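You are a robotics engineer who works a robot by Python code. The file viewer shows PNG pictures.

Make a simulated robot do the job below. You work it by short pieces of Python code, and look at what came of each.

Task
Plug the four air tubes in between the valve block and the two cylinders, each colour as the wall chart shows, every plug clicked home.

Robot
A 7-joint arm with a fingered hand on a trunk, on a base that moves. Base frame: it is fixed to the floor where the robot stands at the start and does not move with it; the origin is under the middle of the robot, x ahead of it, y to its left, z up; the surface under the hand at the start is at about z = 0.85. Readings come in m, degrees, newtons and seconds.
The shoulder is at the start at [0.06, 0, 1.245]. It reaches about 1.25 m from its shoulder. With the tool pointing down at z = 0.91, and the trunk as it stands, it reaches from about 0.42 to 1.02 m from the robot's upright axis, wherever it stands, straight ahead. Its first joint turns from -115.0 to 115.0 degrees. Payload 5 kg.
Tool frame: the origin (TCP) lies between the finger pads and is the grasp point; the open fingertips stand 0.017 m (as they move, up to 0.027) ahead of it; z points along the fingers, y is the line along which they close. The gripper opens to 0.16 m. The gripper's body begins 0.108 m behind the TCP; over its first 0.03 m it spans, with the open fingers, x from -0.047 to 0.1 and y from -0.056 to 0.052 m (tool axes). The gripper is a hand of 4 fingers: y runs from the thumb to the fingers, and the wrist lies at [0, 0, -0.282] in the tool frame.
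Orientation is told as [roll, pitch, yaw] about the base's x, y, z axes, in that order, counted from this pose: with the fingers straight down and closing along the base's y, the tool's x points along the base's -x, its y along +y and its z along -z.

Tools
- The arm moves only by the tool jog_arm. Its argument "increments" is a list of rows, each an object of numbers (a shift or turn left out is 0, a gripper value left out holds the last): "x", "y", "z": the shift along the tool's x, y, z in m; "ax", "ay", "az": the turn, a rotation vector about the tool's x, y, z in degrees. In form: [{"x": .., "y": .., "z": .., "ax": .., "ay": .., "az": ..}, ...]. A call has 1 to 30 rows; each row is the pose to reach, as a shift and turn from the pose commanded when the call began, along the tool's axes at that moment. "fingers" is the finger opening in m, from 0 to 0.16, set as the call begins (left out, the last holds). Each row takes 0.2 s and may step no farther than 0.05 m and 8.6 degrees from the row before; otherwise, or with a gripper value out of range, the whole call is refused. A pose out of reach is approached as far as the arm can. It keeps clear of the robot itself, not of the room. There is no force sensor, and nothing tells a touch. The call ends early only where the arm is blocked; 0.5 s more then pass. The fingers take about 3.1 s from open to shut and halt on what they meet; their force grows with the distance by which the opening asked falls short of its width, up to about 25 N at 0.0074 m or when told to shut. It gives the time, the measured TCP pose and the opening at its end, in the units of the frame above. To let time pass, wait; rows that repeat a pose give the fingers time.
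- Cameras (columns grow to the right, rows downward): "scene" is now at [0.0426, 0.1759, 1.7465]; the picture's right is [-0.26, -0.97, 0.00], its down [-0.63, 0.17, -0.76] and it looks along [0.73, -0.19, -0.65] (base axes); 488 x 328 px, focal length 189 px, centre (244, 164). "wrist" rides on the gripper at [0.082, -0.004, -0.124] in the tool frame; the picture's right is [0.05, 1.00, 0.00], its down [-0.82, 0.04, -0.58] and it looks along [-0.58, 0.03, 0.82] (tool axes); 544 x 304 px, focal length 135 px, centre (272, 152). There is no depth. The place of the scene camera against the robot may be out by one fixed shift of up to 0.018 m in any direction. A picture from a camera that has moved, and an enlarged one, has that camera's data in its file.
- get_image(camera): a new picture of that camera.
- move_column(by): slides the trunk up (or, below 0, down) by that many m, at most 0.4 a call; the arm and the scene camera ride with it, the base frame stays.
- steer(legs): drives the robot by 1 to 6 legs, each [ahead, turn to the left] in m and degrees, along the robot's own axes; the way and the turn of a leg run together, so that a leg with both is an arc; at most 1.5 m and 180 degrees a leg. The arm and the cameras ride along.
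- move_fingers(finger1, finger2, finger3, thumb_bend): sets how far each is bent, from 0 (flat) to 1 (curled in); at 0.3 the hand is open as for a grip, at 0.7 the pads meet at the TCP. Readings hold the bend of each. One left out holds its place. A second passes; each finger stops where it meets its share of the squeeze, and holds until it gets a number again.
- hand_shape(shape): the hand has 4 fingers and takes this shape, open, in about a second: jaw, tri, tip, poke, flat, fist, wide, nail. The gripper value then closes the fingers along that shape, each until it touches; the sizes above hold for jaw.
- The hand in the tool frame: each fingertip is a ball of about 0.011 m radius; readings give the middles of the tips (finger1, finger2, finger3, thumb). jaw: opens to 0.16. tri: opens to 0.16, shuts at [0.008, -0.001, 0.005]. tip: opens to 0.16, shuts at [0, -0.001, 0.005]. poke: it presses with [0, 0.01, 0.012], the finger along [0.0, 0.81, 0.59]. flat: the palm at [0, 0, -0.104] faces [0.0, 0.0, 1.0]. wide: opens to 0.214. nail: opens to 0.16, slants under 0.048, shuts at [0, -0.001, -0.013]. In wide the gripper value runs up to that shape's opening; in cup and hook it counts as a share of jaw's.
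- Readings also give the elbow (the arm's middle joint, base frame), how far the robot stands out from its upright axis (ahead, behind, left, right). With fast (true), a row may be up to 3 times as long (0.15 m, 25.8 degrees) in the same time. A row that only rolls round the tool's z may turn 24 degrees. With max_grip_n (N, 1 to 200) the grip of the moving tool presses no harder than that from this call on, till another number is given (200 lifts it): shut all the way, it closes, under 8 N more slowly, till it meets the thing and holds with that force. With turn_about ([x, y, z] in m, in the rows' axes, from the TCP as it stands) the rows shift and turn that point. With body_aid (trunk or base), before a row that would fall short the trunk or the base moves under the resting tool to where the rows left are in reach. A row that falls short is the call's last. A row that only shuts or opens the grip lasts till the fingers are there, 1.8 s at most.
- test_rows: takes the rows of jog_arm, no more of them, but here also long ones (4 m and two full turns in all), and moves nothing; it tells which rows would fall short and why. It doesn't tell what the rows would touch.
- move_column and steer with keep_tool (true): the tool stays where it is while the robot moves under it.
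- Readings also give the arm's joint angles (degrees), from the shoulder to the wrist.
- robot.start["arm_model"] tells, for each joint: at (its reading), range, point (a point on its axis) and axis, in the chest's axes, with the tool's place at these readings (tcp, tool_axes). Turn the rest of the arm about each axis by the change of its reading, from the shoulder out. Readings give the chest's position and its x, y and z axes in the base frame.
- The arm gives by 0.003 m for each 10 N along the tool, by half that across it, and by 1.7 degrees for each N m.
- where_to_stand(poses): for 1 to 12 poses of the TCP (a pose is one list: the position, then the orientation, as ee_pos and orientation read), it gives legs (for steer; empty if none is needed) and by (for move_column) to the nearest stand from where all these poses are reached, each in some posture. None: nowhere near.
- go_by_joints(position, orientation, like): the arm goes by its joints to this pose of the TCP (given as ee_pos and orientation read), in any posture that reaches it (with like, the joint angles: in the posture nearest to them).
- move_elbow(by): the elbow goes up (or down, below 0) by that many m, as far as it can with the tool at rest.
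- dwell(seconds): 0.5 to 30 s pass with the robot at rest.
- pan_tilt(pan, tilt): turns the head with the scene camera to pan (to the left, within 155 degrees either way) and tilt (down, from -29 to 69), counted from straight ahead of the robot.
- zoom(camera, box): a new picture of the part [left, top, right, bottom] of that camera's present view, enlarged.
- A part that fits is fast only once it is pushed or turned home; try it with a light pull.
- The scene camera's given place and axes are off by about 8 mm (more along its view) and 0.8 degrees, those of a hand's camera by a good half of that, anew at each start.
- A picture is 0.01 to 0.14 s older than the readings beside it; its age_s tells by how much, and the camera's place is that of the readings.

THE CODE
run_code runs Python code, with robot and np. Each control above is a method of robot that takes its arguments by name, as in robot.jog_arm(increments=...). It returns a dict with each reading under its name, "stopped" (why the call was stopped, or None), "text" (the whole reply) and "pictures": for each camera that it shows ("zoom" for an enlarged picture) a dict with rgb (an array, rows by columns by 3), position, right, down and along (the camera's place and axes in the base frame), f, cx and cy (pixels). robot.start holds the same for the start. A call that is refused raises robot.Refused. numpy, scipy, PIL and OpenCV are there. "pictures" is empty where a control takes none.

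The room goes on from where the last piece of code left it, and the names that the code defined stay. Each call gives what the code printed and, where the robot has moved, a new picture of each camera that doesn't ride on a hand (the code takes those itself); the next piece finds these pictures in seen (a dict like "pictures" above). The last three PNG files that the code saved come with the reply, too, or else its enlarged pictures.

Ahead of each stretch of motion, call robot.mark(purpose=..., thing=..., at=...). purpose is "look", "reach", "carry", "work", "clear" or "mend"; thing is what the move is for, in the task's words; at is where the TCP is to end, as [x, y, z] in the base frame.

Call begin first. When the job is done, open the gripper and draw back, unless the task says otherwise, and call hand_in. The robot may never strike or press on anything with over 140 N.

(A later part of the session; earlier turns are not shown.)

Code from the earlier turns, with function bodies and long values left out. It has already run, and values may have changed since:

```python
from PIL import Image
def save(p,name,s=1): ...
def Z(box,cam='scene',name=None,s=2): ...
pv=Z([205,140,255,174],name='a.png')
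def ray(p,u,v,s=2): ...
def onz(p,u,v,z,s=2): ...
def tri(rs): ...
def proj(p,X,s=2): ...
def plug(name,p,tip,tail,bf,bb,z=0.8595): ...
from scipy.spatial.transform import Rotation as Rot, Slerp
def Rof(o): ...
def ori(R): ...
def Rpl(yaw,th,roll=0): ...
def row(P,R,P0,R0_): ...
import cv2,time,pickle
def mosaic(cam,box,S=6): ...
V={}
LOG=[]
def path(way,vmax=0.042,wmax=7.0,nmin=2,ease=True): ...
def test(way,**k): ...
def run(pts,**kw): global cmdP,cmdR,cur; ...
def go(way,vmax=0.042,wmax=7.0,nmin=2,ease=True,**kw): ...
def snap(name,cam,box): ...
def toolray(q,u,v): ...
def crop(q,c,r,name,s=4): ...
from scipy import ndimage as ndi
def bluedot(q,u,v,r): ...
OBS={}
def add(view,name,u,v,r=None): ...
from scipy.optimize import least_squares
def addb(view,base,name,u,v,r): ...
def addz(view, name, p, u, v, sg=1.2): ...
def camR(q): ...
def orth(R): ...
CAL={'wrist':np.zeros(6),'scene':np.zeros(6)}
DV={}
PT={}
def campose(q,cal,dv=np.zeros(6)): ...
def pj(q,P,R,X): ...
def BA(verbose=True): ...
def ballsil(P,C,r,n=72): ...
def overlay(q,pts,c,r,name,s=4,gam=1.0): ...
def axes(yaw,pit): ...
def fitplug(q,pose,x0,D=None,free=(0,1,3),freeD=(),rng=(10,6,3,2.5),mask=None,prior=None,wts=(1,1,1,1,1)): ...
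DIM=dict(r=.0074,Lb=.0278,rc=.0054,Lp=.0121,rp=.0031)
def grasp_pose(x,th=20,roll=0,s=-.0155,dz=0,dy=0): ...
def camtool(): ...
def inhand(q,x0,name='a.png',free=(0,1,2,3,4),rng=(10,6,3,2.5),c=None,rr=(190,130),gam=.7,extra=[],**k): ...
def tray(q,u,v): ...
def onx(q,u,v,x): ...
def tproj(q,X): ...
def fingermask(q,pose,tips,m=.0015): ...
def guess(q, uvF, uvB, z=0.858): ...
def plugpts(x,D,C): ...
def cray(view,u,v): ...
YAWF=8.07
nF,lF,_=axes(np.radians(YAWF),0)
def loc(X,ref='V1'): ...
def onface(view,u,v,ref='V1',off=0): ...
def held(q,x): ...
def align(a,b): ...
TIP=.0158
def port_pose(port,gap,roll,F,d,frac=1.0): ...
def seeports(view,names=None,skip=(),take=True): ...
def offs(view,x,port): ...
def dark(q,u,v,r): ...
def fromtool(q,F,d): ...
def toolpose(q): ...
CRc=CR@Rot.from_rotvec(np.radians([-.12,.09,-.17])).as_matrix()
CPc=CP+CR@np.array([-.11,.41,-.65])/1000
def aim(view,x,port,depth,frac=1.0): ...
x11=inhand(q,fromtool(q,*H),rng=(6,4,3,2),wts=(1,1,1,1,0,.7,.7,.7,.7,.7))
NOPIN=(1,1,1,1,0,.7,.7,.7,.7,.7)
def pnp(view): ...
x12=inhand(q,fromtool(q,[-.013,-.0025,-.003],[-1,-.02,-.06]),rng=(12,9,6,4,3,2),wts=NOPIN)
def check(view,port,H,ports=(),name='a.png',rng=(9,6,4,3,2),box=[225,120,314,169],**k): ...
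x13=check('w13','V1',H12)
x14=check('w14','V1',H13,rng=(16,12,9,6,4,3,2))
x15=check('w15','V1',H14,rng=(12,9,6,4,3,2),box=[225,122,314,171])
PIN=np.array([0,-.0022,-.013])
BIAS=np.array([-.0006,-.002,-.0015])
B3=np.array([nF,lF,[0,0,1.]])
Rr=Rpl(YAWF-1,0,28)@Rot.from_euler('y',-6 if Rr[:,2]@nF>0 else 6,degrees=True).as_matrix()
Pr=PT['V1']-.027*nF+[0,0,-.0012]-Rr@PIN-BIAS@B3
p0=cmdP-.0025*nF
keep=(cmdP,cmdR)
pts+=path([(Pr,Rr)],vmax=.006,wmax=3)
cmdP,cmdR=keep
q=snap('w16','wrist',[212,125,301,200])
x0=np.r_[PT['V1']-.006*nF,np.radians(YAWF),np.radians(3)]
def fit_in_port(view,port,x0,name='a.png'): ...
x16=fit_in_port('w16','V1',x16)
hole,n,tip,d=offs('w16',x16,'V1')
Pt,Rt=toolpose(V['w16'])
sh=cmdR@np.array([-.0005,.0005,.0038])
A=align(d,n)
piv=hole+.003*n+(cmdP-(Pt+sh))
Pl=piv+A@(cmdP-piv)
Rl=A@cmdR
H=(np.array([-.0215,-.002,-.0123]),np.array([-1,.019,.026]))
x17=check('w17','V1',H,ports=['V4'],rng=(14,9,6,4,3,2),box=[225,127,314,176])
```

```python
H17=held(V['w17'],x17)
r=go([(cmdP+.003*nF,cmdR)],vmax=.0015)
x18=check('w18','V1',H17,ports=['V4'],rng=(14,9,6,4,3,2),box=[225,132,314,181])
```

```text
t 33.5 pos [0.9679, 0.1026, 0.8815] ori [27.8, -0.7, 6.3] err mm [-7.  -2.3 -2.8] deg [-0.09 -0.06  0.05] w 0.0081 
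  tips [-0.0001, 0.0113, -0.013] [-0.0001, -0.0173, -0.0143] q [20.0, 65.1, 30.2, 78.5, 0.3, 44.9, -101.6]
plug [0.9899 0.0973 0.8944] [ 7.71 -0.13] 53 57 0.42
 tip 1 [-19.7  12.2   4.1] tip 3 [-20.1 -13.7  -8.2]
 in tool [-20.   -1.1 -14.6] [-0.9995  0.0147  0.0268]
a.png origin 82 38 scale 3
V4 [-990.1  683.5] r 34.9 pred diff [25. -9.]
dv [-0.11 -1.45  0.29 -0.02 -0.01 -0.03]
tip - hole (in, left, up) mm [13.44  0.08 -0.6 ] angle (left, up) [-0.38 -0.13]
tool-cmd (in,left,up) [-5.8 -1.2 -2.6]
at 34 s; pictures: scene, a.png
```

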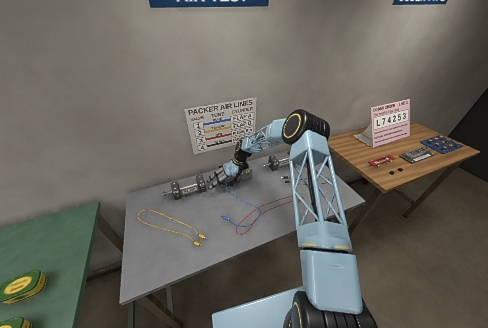

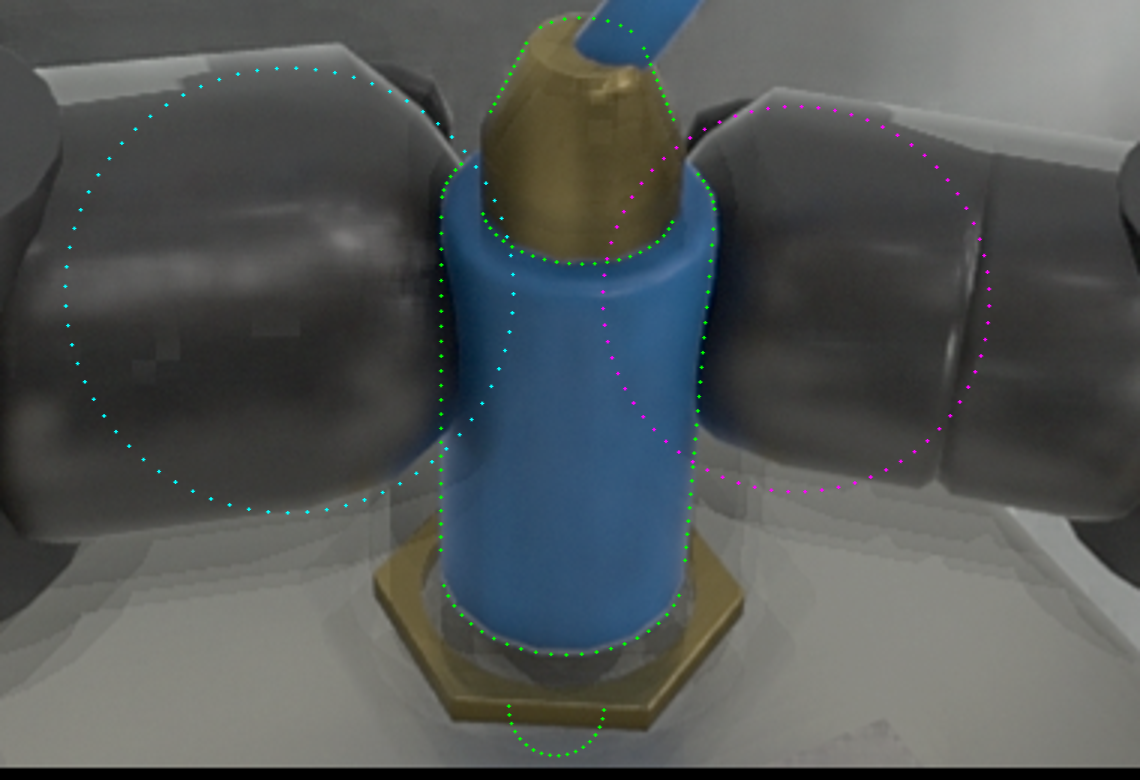

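```python
HX=dict(R=.0112,rot=0.,h=.002,ri=.008)
UP=np.array([0,0,1.])
def hexpts(q,pose,C,HX):
    t=HX['rot']+np.arange(6)*np.pi/3;ring=HX['R']*(np.outer(np.cos(t),lF)+np.outer(np.sin(t),UP));out=[]
    for i in range(6):
        a,b=ring[i],ring[(i+1)%6];nrm=(a+b)/np.linalg.norm(a+b);vis=(pose[0]-C-(a+b)/2)@nrm>0
        s=np.linspace(.12,.88,9)[:,None];out.append(pj(q,*pose,C+a+(b-a)*s-(0 if vis else HX['h'])*nF))
    return out
def hexedges(q,pose,C,HX,rg,mask=None):
    a=ndi.gaussian_filter(q['rgb'].astype(float),(.7,.7,0));yl=((a[...,0]+a[...,1])/2-a[...,2])/(a.sum(2)/3+15)
    cs=hexpts(q,pose,C,HX);c0=pj(q,*pose,C)[0];N=[]
    for c in cs:
        t=c[-1]-c[0];t/=np.linalg.norm(t);n_=np.array([t[1],-t[0]]);n_*=np.sign(n_@(c[4]-c0));N.append(np.tile(n_,(len(c),1)))
    U=np.vstack(cs);N=np.vstack(N);ts=np.arange(-rg-1,rg+1.01,.25);S=U[:,None]+ts[None,:,None]*N[:,None]
    p=ndi.map_coordinates(yl,[S[...,1]-.5,S[...,0]-.5],order=1,mode='nearest');g=p[:,:-8]-p[:,8:];tm=ts[4:-4];j=g.argmax(1);i=np.arange(len(g))
    W=((g[i,j]>.08)&(p[i,j]>.2)&(p[i,j]<.9)).astype(float)
    if mask is not None: W*=mask(U)
    return U+tm[j][:,None]*N,N,W
for view,port in (('w10','V1'),('w16','V2'),('w11','V1')):
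    q=V[view];pose=campose(q,CAL['wrist'],DV[view]);best=None
    for rot in (0,np.pi/6):
        h_=dict(HX,rot=rot)
        for rg in(8,4,2):
            E,N,W=hexedges(q,pose,PT[port],h_,rg)
            f=lambda z:((np.vstack(hexpts(q,pose,PT[port],dict(h_,R=z[0],rot=z[1],h=z[2])))-E)*N).sum(1)*W
            s=least_squares(f,[h_['R'],h_['rot'],h_['h']],x_scale=[.001,.1,.001],loss='cauchy');h_.update(R=s.x[0],rot=s.x[1],h=s.x[2])
        print(view,h_,W.sum(),np.sqrt(np.mean(f(s.x)[W>0]**2)))
```

```text
w10 {'R': np.float64(0.011985739890191537), 'rot': np.float64(-0.34867742232729193), 'h': np.float64(0.0015312241657309104), 'ri': 0.008} 44.0 1.8799260726939546
w10 {'R': np.float64(0.011343424848183464), 'rot': np.float64(0.5225328353948151), 'h': np.float64(0.0015837926461951212), 'ri': 0.008} 54.0 0.24840448917854274
w16 {'R': np.float64(0.01114603367354914), 'rot': np.float64(0.05014956663910615), 'h': np.float64(0.0023348089190223993), 'ri': 0.008} 34.0 1.6495879690133783
w16 {'R': np.float64(0.011416574328937714), 'rot': np.float64(0.5232786045896943), 'h': np.float64(0.0015853470612652884), 'ri': 0.008} 54.0 0.2513491980684642
w11 {'R': np.float64(0.012325394899296672), 'rot': np.float64(-0.21631773191968212), 'h': np.float64(0.0009599399388662349), 'ri': 0.008} 30.0 1.9188323357206922
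w11 {'R': np.float64(0.011350581317447938), 'rot': np.float64(0.5229161734569171), 'h': np.float64(0.0016436894079890324), 'ri': 0.008} 45.0 0.266293432524157
at 34 s; pictures: none, as the robot has not moved
```

```python
HX.update(R=.01136,rot=np.pi/6,h=.0016)
def pnp2(view,port,x=None,rngs=(14,8,4,2),pr=False):
    q=V[view];ks=[k for k in OBS if k[0]==view];dv=DV.get(view,np.zeros(6)).copy();p0=campose(q,CAL['wrist'])
    fm=fingermask(q,p0,q['tips'],.0005)
    if x is not None:
        poly=cv2.convexHull(np.vstack([pj(q,*p0,c) for i,c in enumerate(plugpts(x,DIM,p0[0])) if i!=4]).astype(np.float32))
        mask=lambda U:fm(U)*np.array([cv2.pointPolygonTest(poly,(float(u),float(v)),True)<-3 for u,v in U])
    else: mask=fm
    for rg in rngs:
        E,N,W=hexedges(q,campose(q,CAL['wrist'],dv),PT[port],HX,rg,mask)
        def f(dv):
            ps=campose(q,CAL['wrist'],dv)
            return np.concatenate([((np.vstack(hexpts(q,ps,PT[port],HX))-E)*N).sum(1)*W/.6]+[(pj(q,*ps,PT[k[1]])[0]-OBS[k][:2])/OBS[k][2] for k in ks]+[dv[:3]/.0012,dv[3:]/np.radians(.1)])
        s=least_squares(f,dv,x_scale=.001,loss='soft_l1');dv=s.x
    r=f(dv)[:len(W)][W>0]*.6
    print(view,'dv',np.round(dv*np.r_[[1000]*3,[57.3]*3],2),'hex n',int(W.sum()),'rms %.2f'%np.sqrt(np.mean(r**2)));DV[view]=dv;return dv
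for view,x in (('w11',x11),('w12',x12),('w13',x13),('w14',x14),('w15',x15),('w16',x16),('w17',x17),('w18',x18)):
    pnp2(view,'V1',x);offs(view,x,'V1')
    q=V[view];P,R=campose(q,CAL['wrist'],DV[view]);Rt=R@CRc.T;print('   tool-cmd',np.round(B3@(P-Rt@CPc-q['cmdP'])*1e3,1))
```

```text
w11 dv [ 0.04 -0.01  0.02  0.01 -0.04 -0.03] hex n 45 rms 0.25
tip - hole (in, left, up) mm [ 3.12  0.21 -0.61] angle (left, up) [-0.72  1.05]
   tool-cmd [-0.4 -2.1 -0.8]
w12 dv [ 0.35 -0.56  1.25  0.01 -0.02 -0.03] hex n 35 rms 0.30
tip - hole (in, left, up) mm [6.31 0.41 0.  ] angle (left, up) [-0.84  6.48]
   tool-cmd [ 0.2 -2.8 -0.5]
w13 dv [ 0.47 -0.35 -0.48 -0.01 -0.01 -0.  ] hex n 16 rms 0.95
tip - hole (in, left, up) mm [ 6.36  0.42 -1.5 ] angle (left, up) [-1.46  7.55]
   tool-cmd [ 0.5 -2.6 -1.9]
w14 dv [ 0.8   0.26  1.18 -0.   -0.   -0.  ] hex n 14 rms 0.21
tip - hole (in, left, up) mm [ 9.73  0.3  -0.07] angle (left, up) [-1.34  6.71]
   tool-cmd [-0.9 -3.3 -0.7]
w15 dv [ 0.18 -0.17  1.29  0.01 -0.   -0.01] hex n 20 rms 0.18
tip - hole (in, left, up) mm [10.13 -0.71  1.38] angle (left, up) [-2.49  6.33]
   tool-cmd [-3.1 -3.5 -1.3]
w16 dv [-0.04 -1.23 -0.47  0.01 -0.03 -0.05] hex n 37 rms 0.27
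tip - hole (in, left, up) mm [11.73  0.18 -0.14] angle (left, up) [-2.    4.68]
   tool-cmd [ 0.  -2.8 -0.3]
w17 dv [ 0.45 -1.65  0.16  0.04 -0.   -0.05] hex n 22 rms 0.65
tip - hole (in, left, up) mm [12.04  0.3  -0.69] angle (left, up) [-0.46 -0.71]
   tool-cmd [-4.8 -2.4 -1.9]
w18 dv [-0.37 -1.24  0.38 -0.05 -0.07 -0.03] hex n 37 rms 0.36
tip - hole (in, left, up) mm [13.2   0.33 -0.46] angle (left, up) [-0.39 -0.07]
   tool-cmd [-6.4 -2.3 -2.3]
at 34 s; pictures: none, as the robot has not moved
```

```python
for P_,R_,r in LOG[-7:]: print(r['bend'],r['width'],r['fingertips'][0],r['fingertips'][2])
q=V['w18'];P,R=campose(q,CAL['wrist'],DV['w18']);Rt=R@CRc.T;Pt=P-Rt@CPc
print([loc(Pt+Rt@t) for t in q['tips']])
s=snap('s18','scene',[190,150,260,200]);save(s,'c.png',3)
q=snap('w18b','wrist',[140,110,410,260]);save(q,'b.png')
```

```text
[0.26, 0.74, 0.26, 0.59] 0.0051 [0.0306, 0.0953, 0.0038] [-0.0301, 0.0954, 0.0034]
[0.27, 0.74, 0.27, 0.59] 0.0047 [0.03, 0.0952, 0.004] [-0.0301, 0.0954, 0.0034]
[0.04, 0.7, 0.02, 0.55] 0.0225 [0.0304, 0.121, -0.011] [-0.031, 0.1243, -0.015]
[0.01, 0.7, 0.02, 0.55] 0.0224 [0.0297, 0.1233, -0.0141] [-0.0301, 0.1236, -0.0148]
[0.15, 0.74, 0.14, 0.58] 0.0085 [0.0304, 0.108, -0.0016] [-0.0303, 0.1099, -0.004]
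[0.24, 0.74, 0.27, 0.58] 0.008 [0.0292, 0.0983, 0.0044] [-0.0299, 0.0953, 0.0032]
[0.24, 0.74, 0.27, 0.58] 0.0081 [0.0292, 0.0983, 0.0044] [-0.0299, 0.0953, 0.0032]
[array([-49.1,  98.7,  28.5]), array([-22.2,  12.8,   3.6]), array([ 9.9, 93.6, 29.1]), array([-22.8, -13.1,  -8.6])]
at 34 s; pictures: c.png, b.png
```

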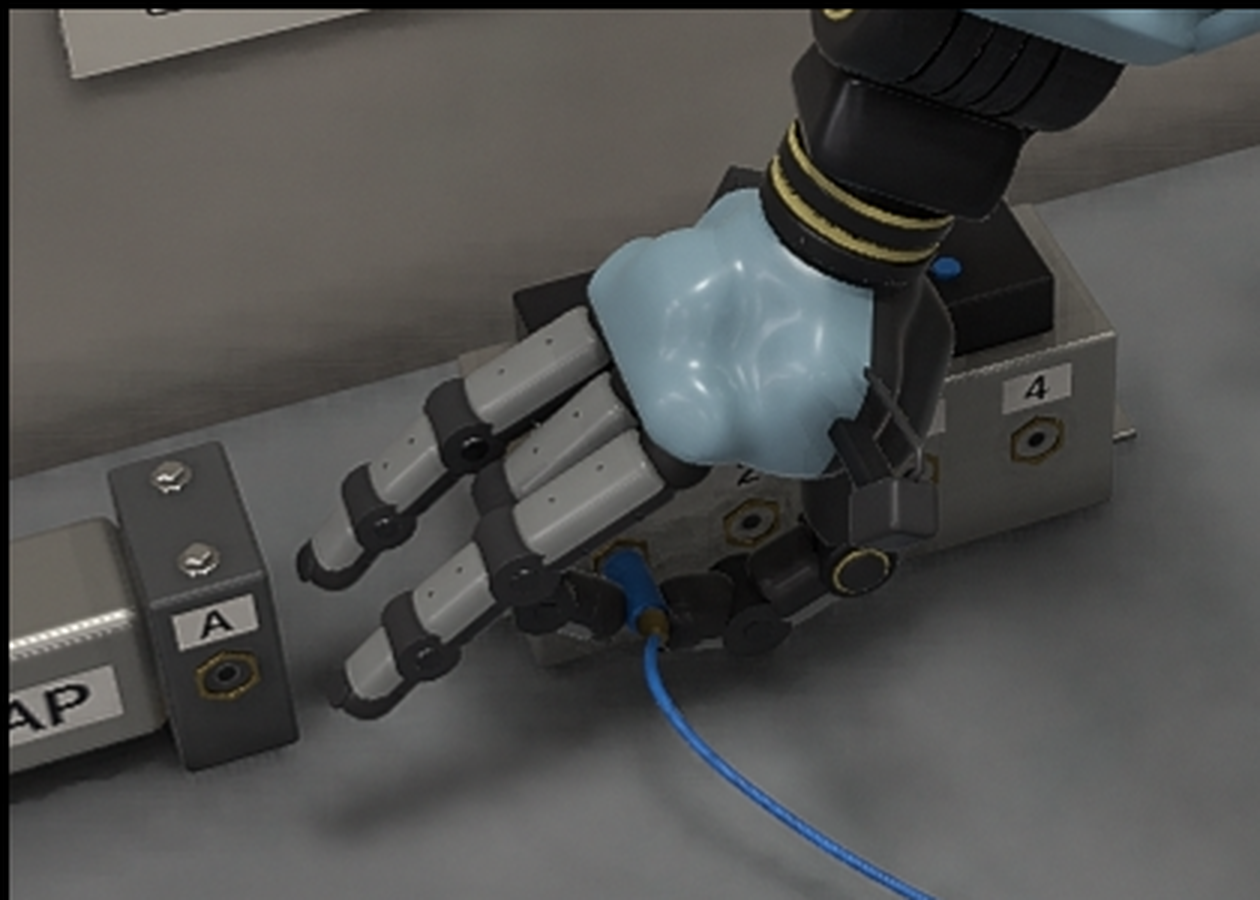

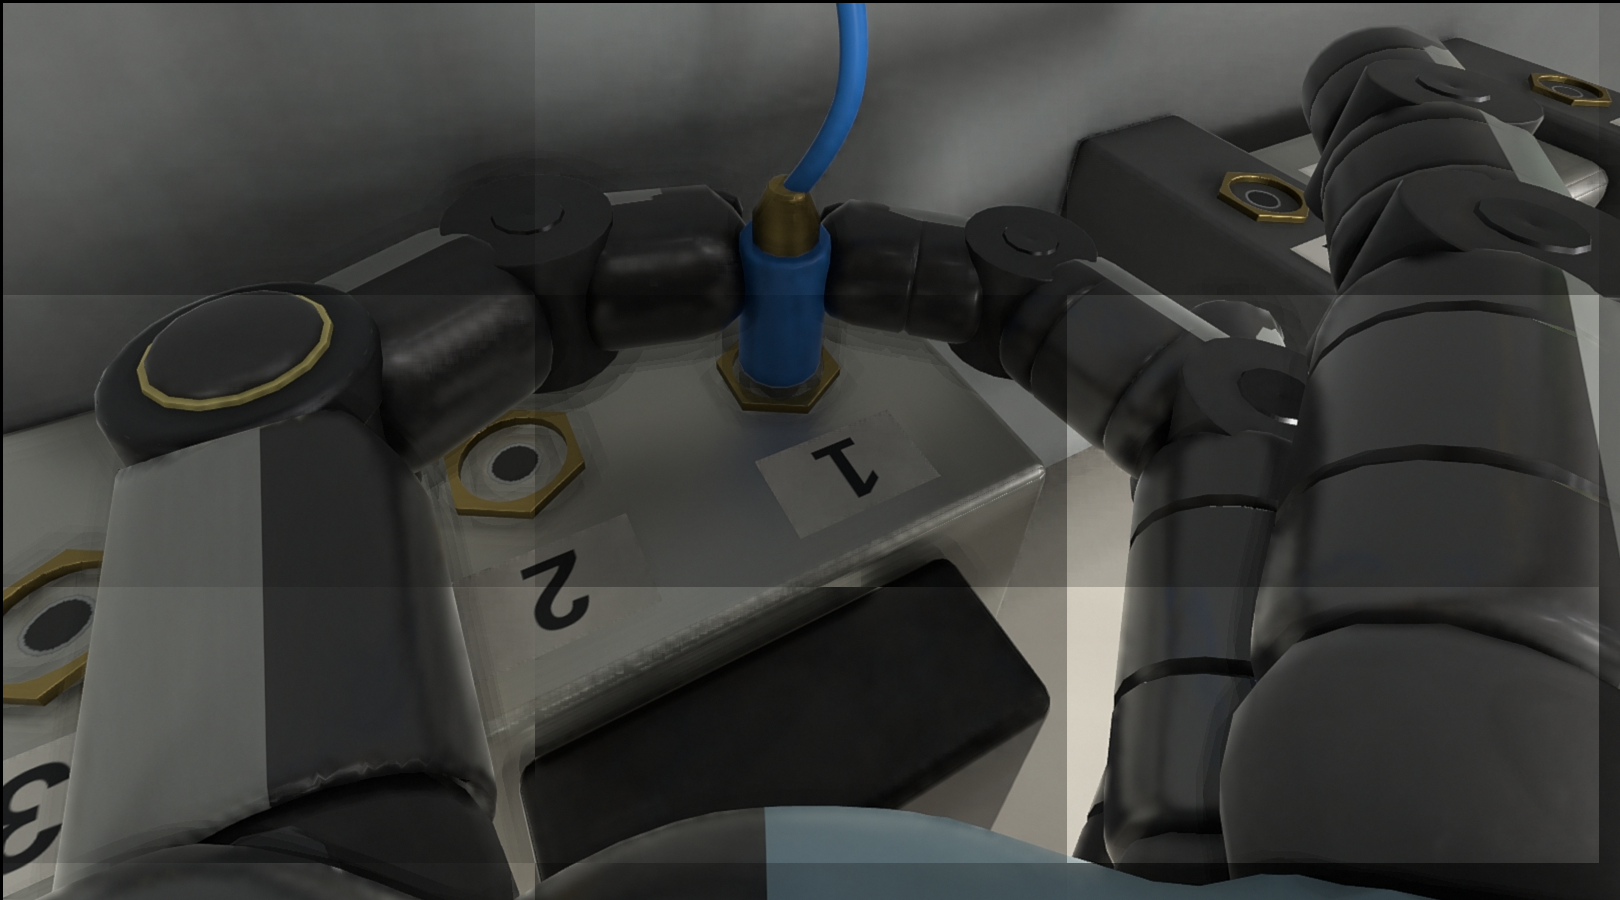

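```python
def check(view,port,H,ports=(),name='a.png',rng=(14,9,6,4,3,2),box=[225,132,314,181],inport=True,**k):
    q=snap(view,'wrist',box)
    x=inhand(q,fromtool(q,*H),rng=rng,name=None if inport else name,**{'wts':NOPIN,**k});DV[view]=np.zeros(6)
    if ports: seeports(view,ports)
    pnp2(view,port,x)
    if inport: x=fit_in_port(view,port,x,name)
    else: offs(view,x,port)
    P,R=campose(q,CAL['wrist'],DV[view]);Rt=R@CRc.T;print('tool-cmd',np.round(B3@(P-Rt@CPc-q['cmdP'])*1e3,1));return x
H18=held(V['w18'],x18)
r=go([(cmdP-.0068*nF+[0,0,-.001],cmdR)],vmax=.0035)
x19=check('w19','V1',H18,ports=['V2','V4'])
```

```text
t 34.1 pos [0.9667, 0.1027, 0.8821] ori [27.8, -0.9, 6.2] err mm [-1.5 -1.3 -1.2] deg [-0.07 -0.26 -0.05] w 0.0081 
  tips [-0.0001, 0.0113, -0.013] [-0.0001, -0.0173, -0.0143] q [20.2, 64.9, 30.3, 79.1, 0.3, 44.4, -101.7]
plug [0.9891 0.0952 0.8942] [ 7.8  -0.59] 54 58 0.4
 tip 1 [-20.   12.4   3.5] tip 3 [-20.4 -13.5  -8.6]
 in tool [-20.3  -1.1 -15. ] [-0.9993  0.0144  0.0347]
V2 [  5.7 334.3] r 19.4 pred diff [-5.8 -3.3]
V4 [-984.3  685.8] r 34.8 pred diff [-7.8 -4.1]
w19 dv [ 0.31  0.76  0.75  0.03 -0.04 -0.04] hex n 37 rms 0.31
plug [0.9886 0.0949 0.8946] [ 8.03 -1.11] 54 58 0.38
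 tip 1 [-19.4  12.7   3. ] tip 3 [-19.8 -13.2  -9.2]
 in tool [-19.8  -1.1 -15.4] [-0.9989  0.0138  0.0447]
a.png origin 82 41 scale 3
tip - hole (in, left, up) mm [12.51  0.09 -0.18] angle (left, up) [-0.07 -1.06]
tool-cmd [ 0.  -2.3 -1.4]
at 34 s; pictures: scene, a.png
```

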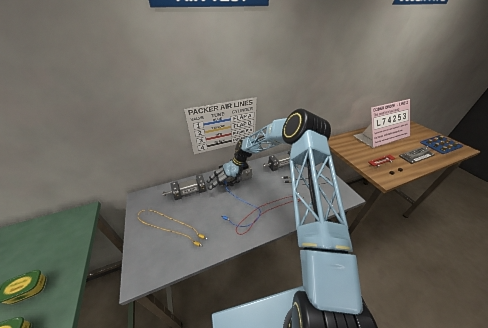

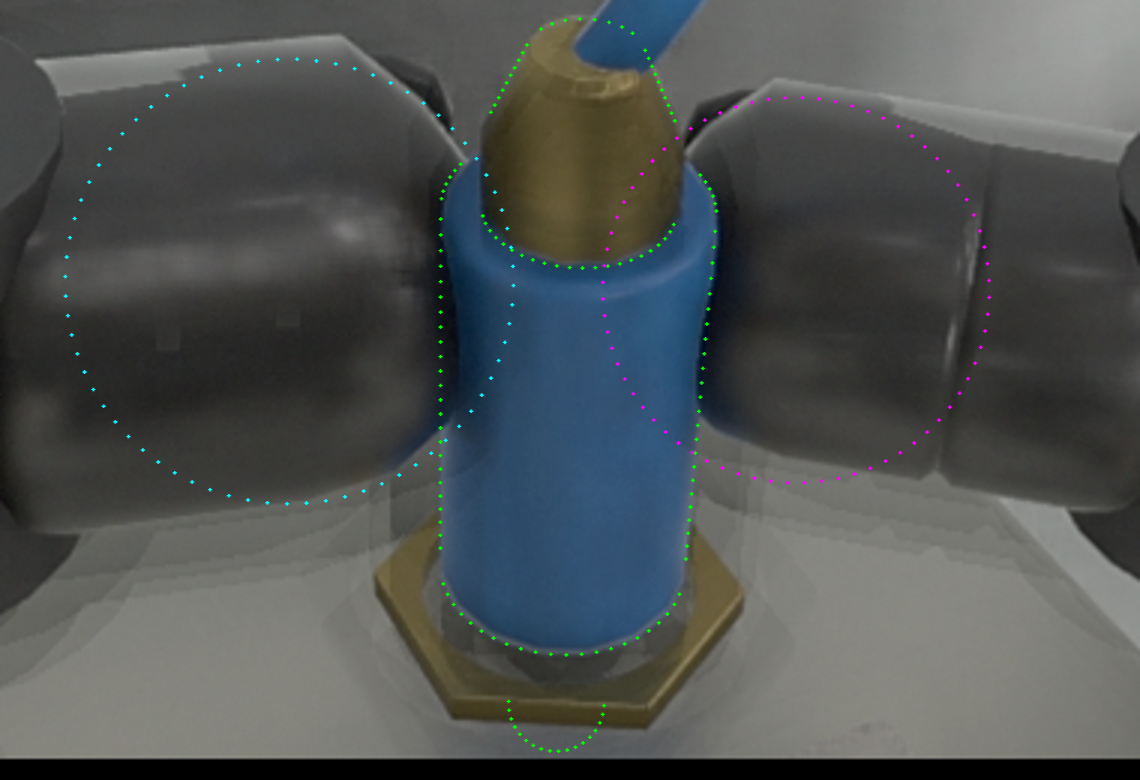

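```python
H19=held(V['w19'],x19)
r=go([(cmdP+.0072*nF+[0,0,-.0004],cmdR)],vmax=.0025)
x20=check('w20','V1',H19,ports=['V2','V4'])
def strip(views,c,r,name,s=5):
    ims=[]
    for v in views:
        q=V[v];x,y=int(round(c[0]+q['cx'])),int(round(c[1]+q['cy']));im=Image.fromarray((255*(q['rgb']/255.)**.7).astype(np.uint8)).crop((x-r[0],y-r[1],x+r[0],y+r[1]));ims.append(np.array(im.resize((im.width*s,im.height*s),Image.BICUBIC)))
    Image.fromarray(np.hstack(ims)).save(name)
strip(['w17','w18','w19','w20'],(-14,115),(68,60),'b.png',3)
```

```text
t 35.1 pos [0.9701, 0.1035, 0.882] ori [27.8, -0.8, 6.2] err mm [-5.2 -1.5 -0.9] deg [-0.08 -0.16 -0.05] w 0.0081 
  tips [-0.0001, 0.0113, -0.013] [-0.0001, -0.0173, -0.0143] q [19.9, 65.3, 30.2, 78.1, 0.2, 45.1, -101.6]
plug [0.9927 0.0959 0.8978] [4.85 6.09] 49 62 0.51
 tip 1 [-20.   12.9   2.6] tip 3 [-20.5 -13.   -9.7]
 in tool [-20.   -0.9 -18.6] [-0.9955  0.0207 -0.0919]
V2 [  2.7 323.6] r 19.6 pred diff [7.1 0.4]
V4 [-1013.8   678. ] r 35.6 pred diff [25.1 -4.6]
w20 dv [-0.65 -1.13  0.08 -0.07 -0.04 -0.06] hex n 33 rms 0.27
plug [0.9927 0.0959 0.8979] [4.88 6.03] 52 62 0.54
 tip 1 [-20.   12.9   2.6] tip 3 [-20.5 -13.   -9.7]
 in tool [-20.   -0.9 -18.6] [-0.9956  0.0206 -0.0909]
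a.png origin 82 47 scale 3
tip - hole (in, left, up) mm [15.44 -2.1   4.4 ] angle (left, up) [-3.22  6.06]
tool-cmd [-4.3 -2.3 -1.3]
at 35 s; pictures: scene, a.png, b.png
```

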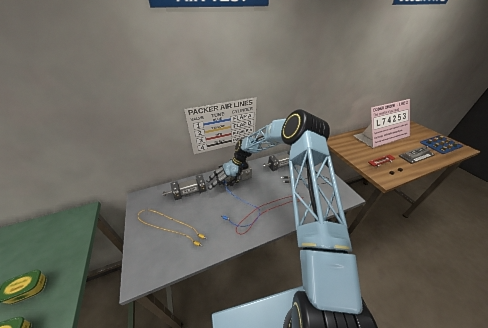

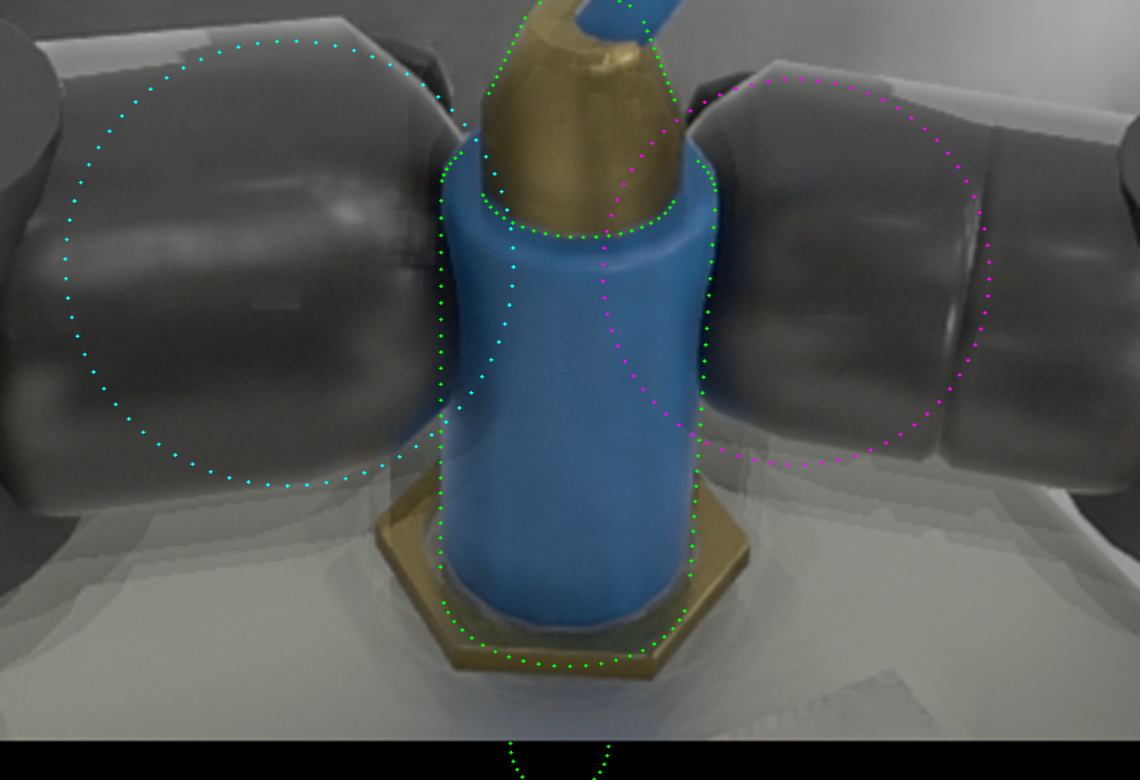

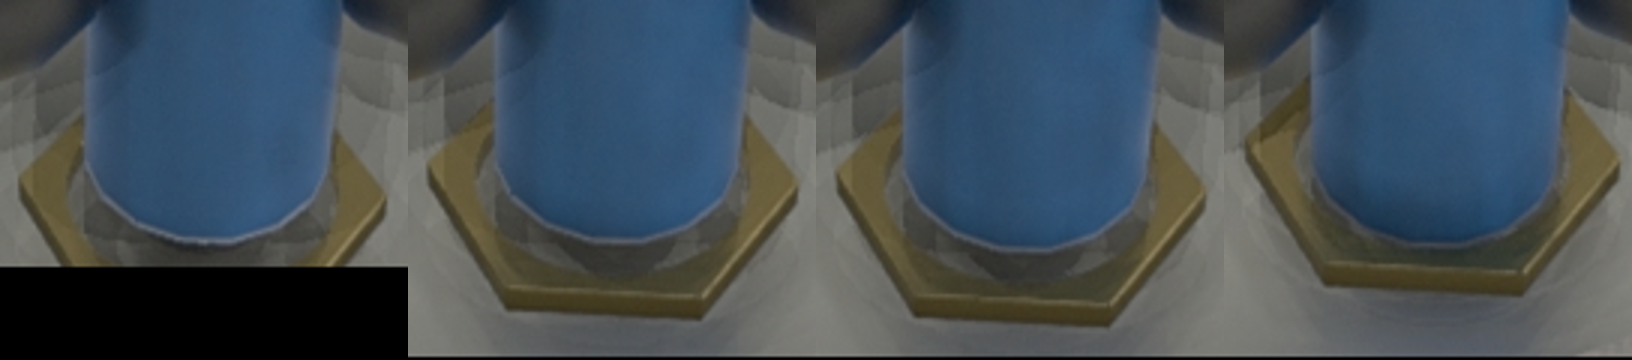

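```python
robot.mark(purpose='work',thing='light pull on blue plug in valve port 1',at=list(map(float,cmdP-.006*nF)))
r=go([(cmdP-.006*nF,cmdR)],vmax=.003)
x21=check('w21','V1',H19,ports=['V2','V4'],rng=(5,3,2))
strip(['w19','w20','w21'],(-14,115),(68,60),'b.png',3)
```

```text
t 35.9 pos [0.9702, 0.1034, 0.8806] ori [27.8, -0.9, 6.2] err mm [ 0.8 -0.7 -2.3] deg [-0.07 -0.26 -0.05] w 0.008 
  tips [-0.0001, 0.0113, -0.013] [-0.0001, -0.0173, -0.0143] q [20.0, 65.0, 30.3, 78.5, 0.2, 44.8, -101.6]
plug [0.9929 0.0974 0.8945] [ 8.47 -1.14] 54 58 0.48
 tip 1 [-19.7  12.5   3.4] tip 3 [-20.3 -13.4  -8.8]
 in tool [-20.1  -1.  -14.8] [-0.9986  0.0188  0.0501]
V2 [  2.8 324.8] r 19.6 pred diff [5.5 2.5]
V4 [-1007.9   677.5] r 35.5 pred diff [24.7 -2.9]
w21 dv [-1.26 -0.89  0.18 -0.08 -0.08 -0.01] hex n 37 rms 0.35
plug [0.9921 0.0969 0.8951] [ 8.79 -1.93] 54 58 0.51
 tip 1 [-18.7  13.    2.5] tip 3 [-19.3 -12.9  -9.7]
 in tool [-19.3  -1.  -15.6] [-0.9977  0.0172  0.0649]
a.png origin 82 40 scale 3
tip - hole (in, left, up) mm [14.46  0.35 -0.39] angle (left, up) [ 0.71 -1.87]
tool-cmd [ 1.3 -2.2 -1.3]
at 36 s; pictures: scene, a.png, b.png
```

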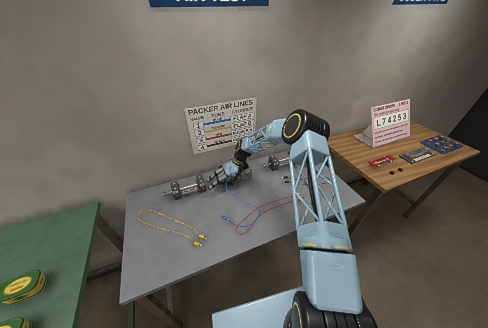

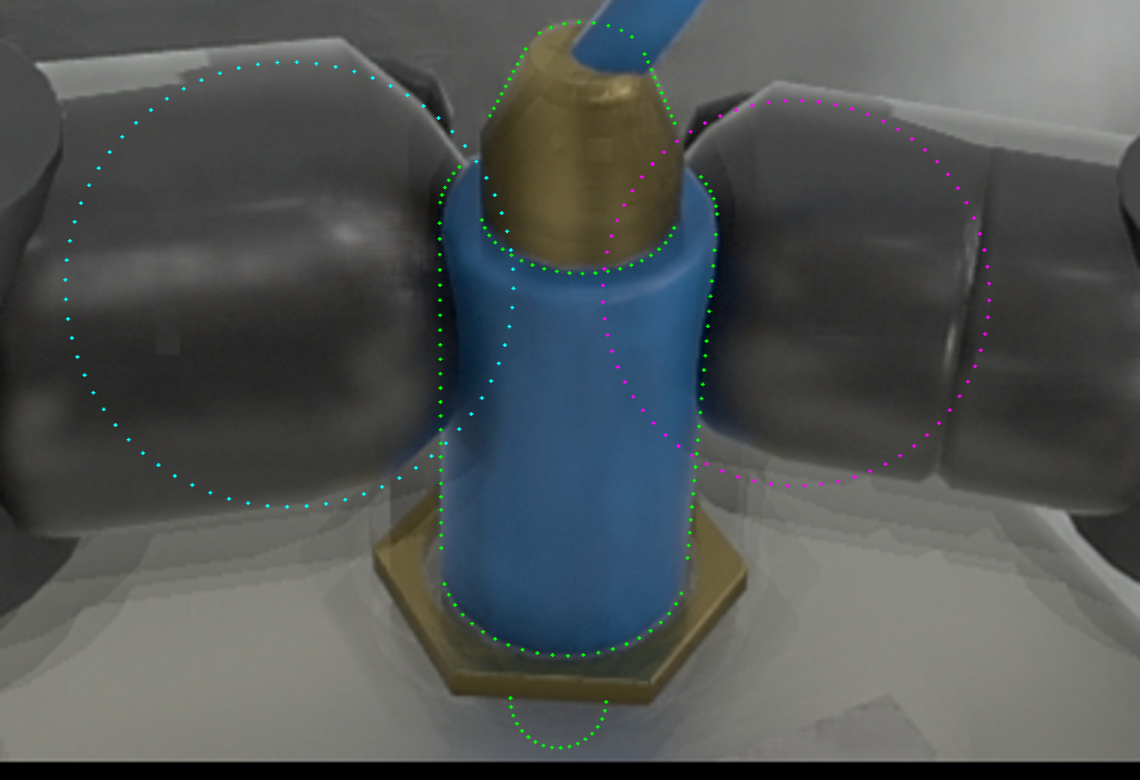

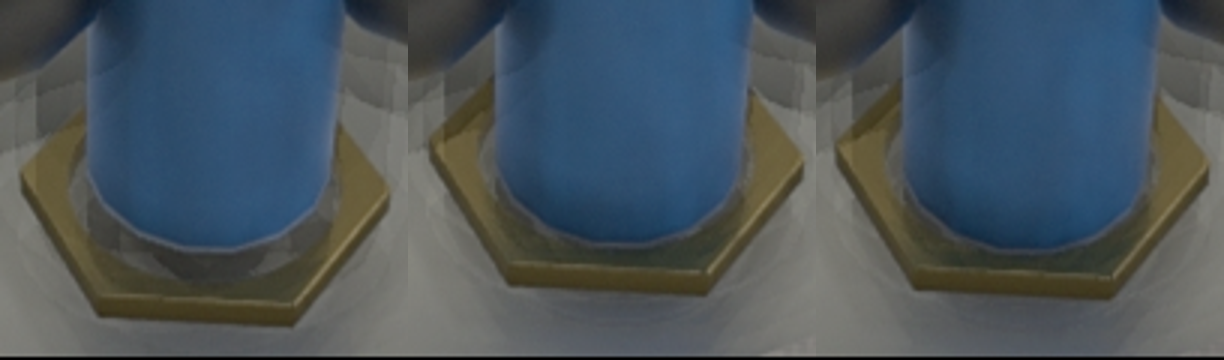

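```python
DV['w18b']=DV['w18']
def zr(view,p,u,v):
    q=V[view];return cray(view,q['cx']+(u/2-p['cx'])*q['f']/p['f'],q['cy']+(v/2-p['cy'])*q['f']/p['f'])
for n,a,b in [('coil1 FBL',(270,428),(941,559)),('coil1 FTL',(265,373),(1049,703)),('coil1 FBR',(458,380),(521,765)),('block FTL',(221,464),(1044,470))]:
    X,e=tri([zr('s0',pv,*a),cray('w18b',*b)]);print(n,loc(X),np.round(e,4))
s=snap('s21','scene',[115,160,345,260]);save(s,'a.png')
```

```text
coil1 FBL [11.6  9.7 40.3] [0.0004 0.0004]
coil1 FTL [10.2  9.5 65.9] [0.0002 0.0002]
coil1 FBR [ 13.6 -58.3  38.7] [0.0002 0.0002]
block FTL [ 1.3 30.  39.1] [0.0003 0.0003]
at 36 s; pictures: a.png
```

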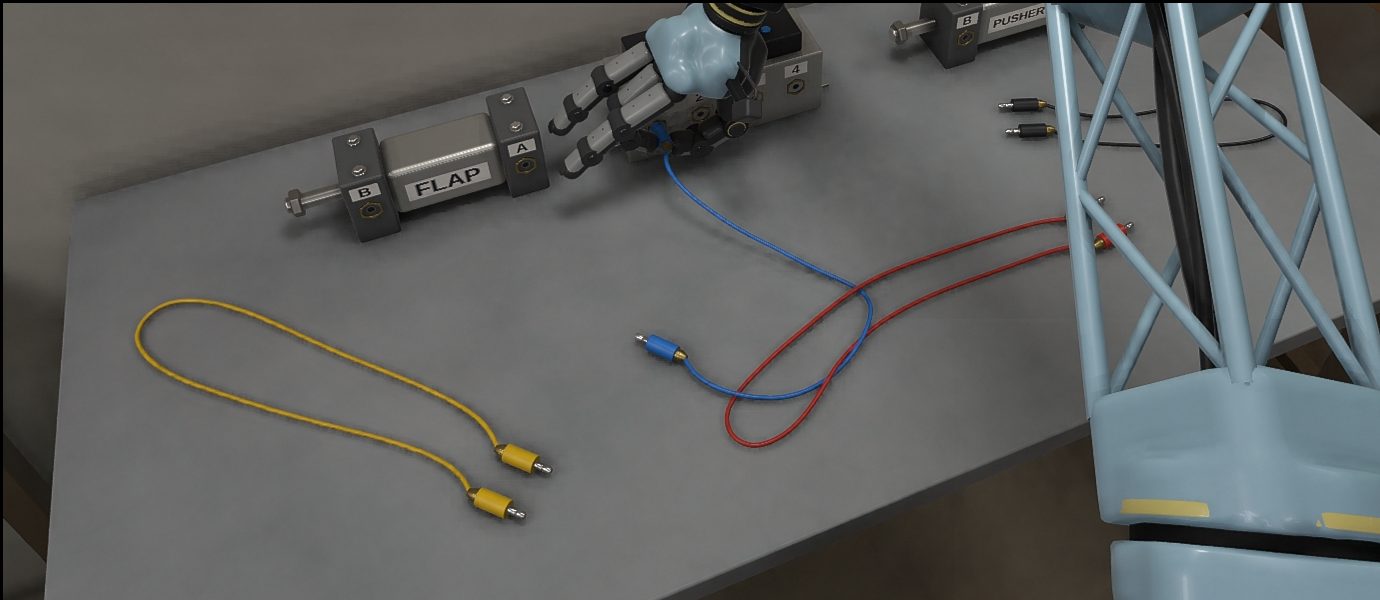

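```python
def guess(q,uvF,uvB,z=.858):
    P,R=campose(q,CAL[q['cam']]);o=[]
    for u,v in(uvF,uvB):
        d=R@np.array([(u-q['cx'])/q['f'],(v-q['cy'])/q['f'],1]);o.append(P+d*(z-P[2])/d[2])
    d=o[0]-o[1];return np.r_[o[0],np.arctan2(d[1],d[0]),0]
def sceneplug(q,tip,tail):
    x=guess(q,tip,tail);d=axes(x[3],0)[0];x[:3]-=TIP*d;print('scene plug',x[:3],np.degrees(x[3]));return x
PIN=np.array([0,-.0018,-.013])
def pick_pose(x,th=6,roll=1.5,s=-.020,lift=0.,dy=0.):
    d,l,u=axes(x[3],0);R=Rpl(np.degrees(x[3]),th,roll)
    c=x[:3]+s*d+dy*l;c[2]=.8638+lift
    return c-R@PIN,R
xg=sceneplug(V['s21'],(636,337),(687,357))
Ph,Rh=pick_pose(xg,lift=.022)
p1=cmdP-.014*nF-.012*cmdR[:,2];p2=cmdP-.05*nF+[0,0,.04]
way=[(p1,cmdR),(p2,Slerp([0,1],Rot.from_matrix([cmdR,Rh]))(.2).as_matrix()),(Ph+[.01,0,.025],Slerp([0,1],Rot.from_matrix([cmdR,Rh]))(.9).as_matrix()),(Ph,Rh)]
test(way,vmax=.03)
robot.mark(purpose='clear',thing='blue tube plug in valve port 1',at=list(map(float,p1)))
r=run([(cmdP+.0012*nF,cmdR)],fingers=0.022)
robot.mark(purpose='reach',thing='second blue tube plug',at=list(map(float,Ph)))
r=go(way,vmax=.03,max_grip_n=4)
def pick_look(view,xg,box=[225,115,314,164],rng=(20,14,9,6,4,3)):
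    q=snap(view,'wrist',box)
    x=inhand(q,xg,name=None,free=(0,1,3),rng=rng);x=inhand(q,x,free=(0,1,2,3),rng=(3,2))
    F,d=held(q,x);dd=cmdR@d;xc=np.r_[cmdP+cmdR@F,np.arctan2(dd[1],dd[0]),0];print('in cmd frame',xc[:3],np.degrees(xc[3]));return xc
xc=pick_look('w22',xg)
```

```text
scene plug [0.7651 0.1426 0.858 ] 52.15203931522398
10 rows every row is in reach
fingertips at the last pose, as now bent (base frame): [[0.656, 0.166, 0.867], [0.742, 0.135, 0.885], [0.696, 0.211, 0.874], [0.766, 0.116, 0.886]]
t 36.6 pos [0.9702, 0.105, 0.8829] ori [27.8, -0.8, 6.3] err mm [-0.4  0.7 -0. ] deg [-0.08 -0.16  0.05] w 0.0102 
  tips [0.0006, 0.0143, -0.0116] [0.0003, -0.0198, -0.0149] q [20.0, 65.1, 30.3, 78.2, 0.2, 45.1, -101.6]
t 39.2 pos [0.7521, 0.1284, 0.8731] ori [1.6, -6.2, 51.8] err mm [ 0.1 -0.8  0.2] deg [ 0.22 -0.05 -0.18] w 0.0233 
  tips [0.0005, 0.0223, -0.012] [-0.0006, -0.0243, -0.014] q [4.2, 45.2, 17.3, 118.6, -25.8, 15.6, -109.3]
plug [0.7653 0.1447 0.858 ] [49.07  0.  ] 138 148 0.39
 tip 1 [-24.2  20.7  26.7] tip 3 [-20.9 -25.8  27.5]
 in tool [-19.6  -0.4  16.4] [-0.9928 -0.0514  0.1085]
plug [0.7653 0.1447 0.8581] [49.07  0.  ] 140 147 0.38
 tip 1 [-24.1  20.7  26.7] tip 3 [-20.9 -25.8  27.4]
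 in tool [-19.5  -0.4  16.4] [-0.9928 -0.0513  0.1085]
a.png origin 91 47 scale 3
in cmd frame [0.765  0.1458 0.8587] 49.217103606231454
at 39 s; pictures: scene, a.png
```

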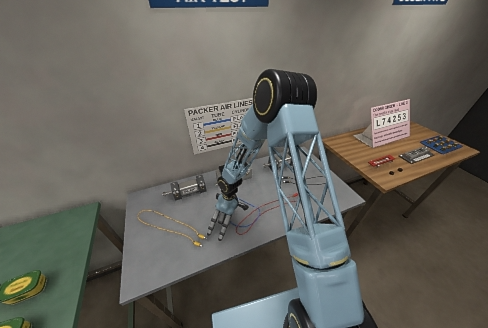

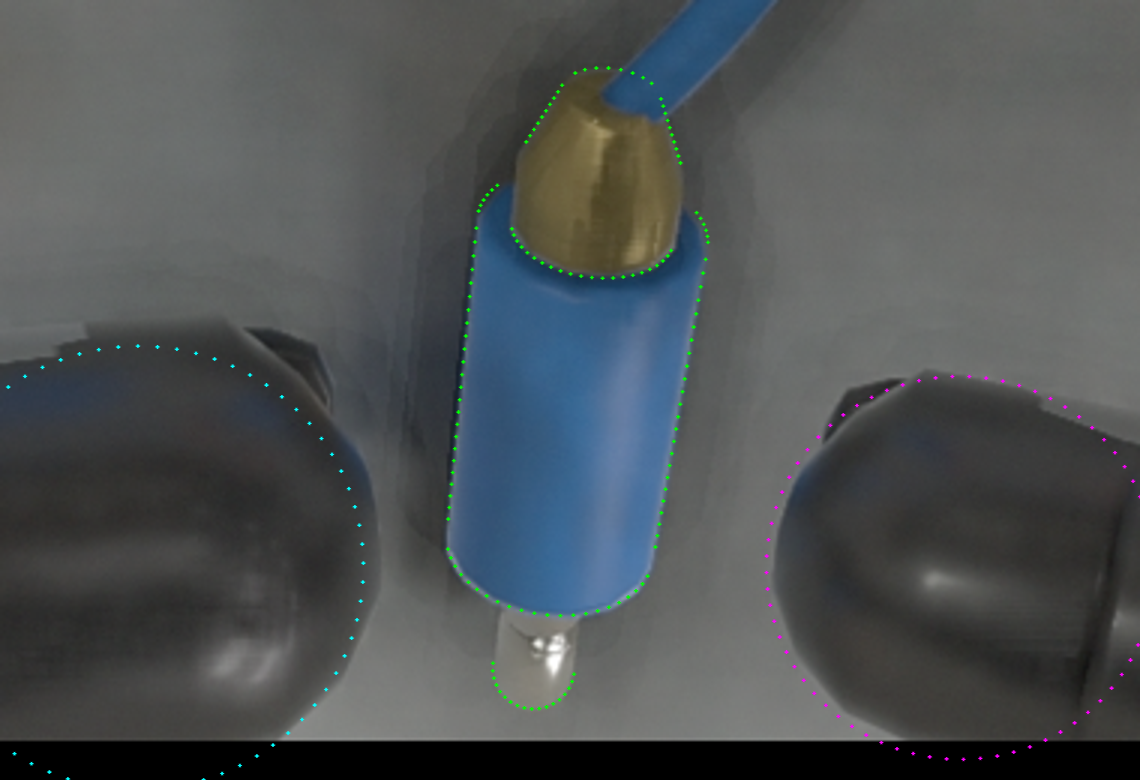

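```python
def pick(xc,what,th=6,roll=1.5,s=-.020):
    Pg,Rg=pick_pose(xc,th,roll,s)
    robot.mark(purpose='reach',thing=what,at=list(map(float,Pg)))
    go([(Pg+[0,0,.009],Rg),(Pg,Rg)],vmax=.008)
    run([(cmdP,cmdR)],fingers=0.0,max_grip_n=4)
    robot.mark(purpose='carry',thing=what,at=list(map(float,Pg+[0,0,.028])))
    return go([(Pg+[0,0,.028],Rg)],vmax=.008)
r=pick(xc,'second blue tube plug')
def held_look(view,H=(np.array([-.0205,-.002,-.005]),np.array([-1,0,.07])),rng=(14,10,7,5,3,2)):
    q=snap(view,'wrist',[225,126,314,175]);x=inhand(q,fromtool(q,*H),name=None,free=(0,1,3),rng=rng[:3]);x=inhand(q,x,rng=rng[2:]);return held(q,x)
H=held_look('w23')
```

```text
t 40.2 pos [0.7507, 0.1335, 0.8499] ori [1.7, -6.1, 49.0] err mm [-0.5  0.4 -1. ] deg [ 0.2   0.08 -0.04] w 0.0233 
  tips [0.0005, 0.0223, -0.012] [-0.0006, -0.0243, -0.014] q [1.8, 47.2, 15.0, 118.1, -25.3, 13.4, -106.4]
t 41.7 pos [0.7506, 0.1329, 0.8521] ori [1.8, -6.1, 49.2] err mm [-0.6 -0.2  1.2] deg [0.27 0.15 0.17] w 0.0092 
  tips [0.0001, 0.0149, -0.0113] [-0.0001, -0.0167, -0.0141] q [2.0, 47.2, 15.2, 118.1, -25.2, 13.6, -106.5]
t 43.1 pos [0.7526, 0.1319, 0.8778] ori [1.6, -6.2, 49.0] err mm [ 1.4 -1.2 -1.1] deg [ 0.21 -0.06 -0.05] w 0.0089 
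  tips [0.0001, 0.0149, -0.0113] [-0.0001, -0.0167, -0.0141] q [3.4, 44.4, 17.0, 118.8, -24.8, 15.7, -106.7]
plug [0.766  0.1456 0.8858] [46.3   2.25] 38 95 0.54
 tip 1 [-20.6  15.1   5.3] tip 3 [-19.1 -16.6   7.2]
 in tool [-19.4  -1.3  -5.1] [-0.9965 -0.0471  0.0685]
plug [0.7671 0.1478 0.8828] [47.31  1.53] 88 91 0.48
 tip 1 [-22.7  14.8   8.1] tip 3 [-21.8 -16.9  10.1]
 in tool [-21.5  -0.8  -1.8] [-0.9962 -0.0298  0.0816]
a.png origin 87 40 scale 3
at 43 s; pictures: scene, a.png
```

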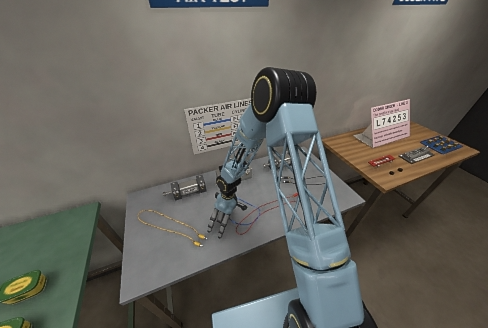

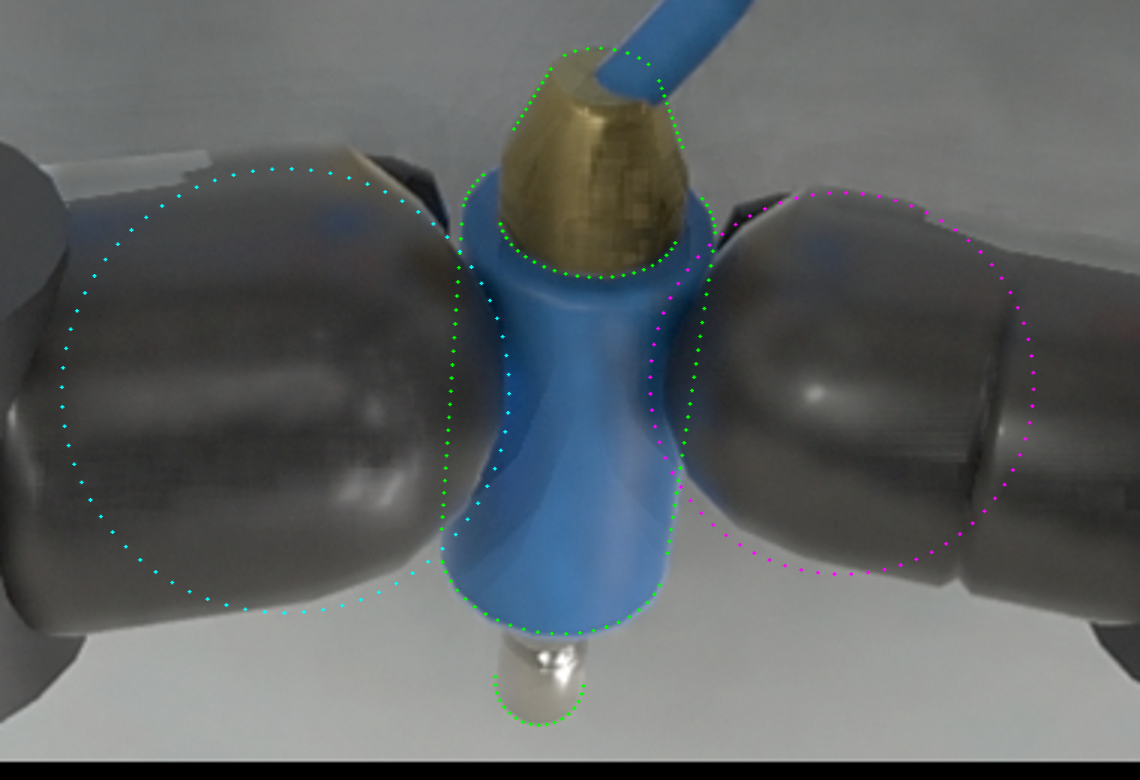

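```python
def carry(port,H,roll,what,lift=.014,via=None,gap=.012,vmax=.028,grip=14,frac=1.0):
    P1,R1=port_pose(port,gap,roll,*H,frac=frac);P1=P1-np.array([-.0003,-.0015,-.001])@B3
    sl=Slerp([0,1],Rot.from_matrix([cmdR,R1]))
    way=(via or [((cmdP+P1)/2+[0,0,lift]-.01*nF,sl(.62).as_matrix())])+[(P1,R1)]
    r=robot.test_rows(increments=[row(P,R,cmdP,cmdR) for P,R in path(way,vmax=vmax,wmax=6.5)[:30]])
    print(r['text'].split('\n')[0])
    if not r['text'].startswith('every row'): return None
    robot.mark(purpose='carry',thing=what,at=list(map(float,P1)))
    return go(way,vmax=vmax,wmax=6.5,max_grip_n=grip)
def prelook(view,port,H,ports):
    q=snap(view,'wrist',[225,128,314,194])
    x=inhand(q,fromtool(q,*H),rng=(12,8,5,3,2.5,2),name=None);DV[view]=np.zeros(6)
    seeports(view,[port]+list(ports));DV[view]=pnp(view);pnp2(view,port,x,rngs=(5,3,2));offs(view,x,port)
    ps=campose(q,CAL['wrist'],DV[view]);p0=campose(q,CAL['wrist'])
    overlay(q,[np.vstack([pj(q,*p0,c) for c in plugpts(x,DIM,p0[0])]),np.vstack(hexpts(q,ps,PT[port],HX))],(267,198),(267,198),'a.png',2,.7)
    Image.fromarray(q['full']).resize((1088,608),Image.LANCZOS).save('c.png')
    Rt=ps[1]@CRc.T;print('tool-cmd',np.round(B3@(ps[0]-Rt@CPc-q['cmdP'])*1e3,1))
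    return x
r=carry('FA',H,33,'blue tube plug to Flap A')
x24=prelook('w24','FA',H,[])
```

```text
every row is in reach
t 45.3 pos [0.9249, 0.2273, 0.892] ori [33.1, -4.8, 6.9] err mm [ 0.6 -0.7 -1.2] deg [ 0.05  0.06 -0.05] w 0.0076 
  tips [0.0, 0.0135, -0.0131] [-0.0004, -0.0161, -0.0134] q [18.7, 63.9, 37.1, 89.0, 1.1, 32.5, -99.6]
plug [0.9463 0.2263 0.8957] [9.01 0.34] 74 82 0.5
 tip 1 [-22.1   6.6  15.2] tip 3 [-21.3 -18.4  -0.6]
 in tool [-21.   -0.6  -2.1] [-0.9963 -0.0122  0.0853]
FA [269.1 300.1] r 9.5 pred diff [2.6 5. ]
dv [-0.36 -0.   -1.17 -0.    0.01  0.  ]
w24 dv [ 2.21  0.88 -1.7  -0.   -0.02  0.07] hex n 48 rms 0.66
tip - hole (in, left, up) mm [-9.18 -0.43 -0.95] angle (left, up) [1.01 0.36]
a.png origin 0 0 scale 2
tool-cmd [ 3.  -2.2 -2.4]
at 45 s; pictures: scene, a.png, c.png
```

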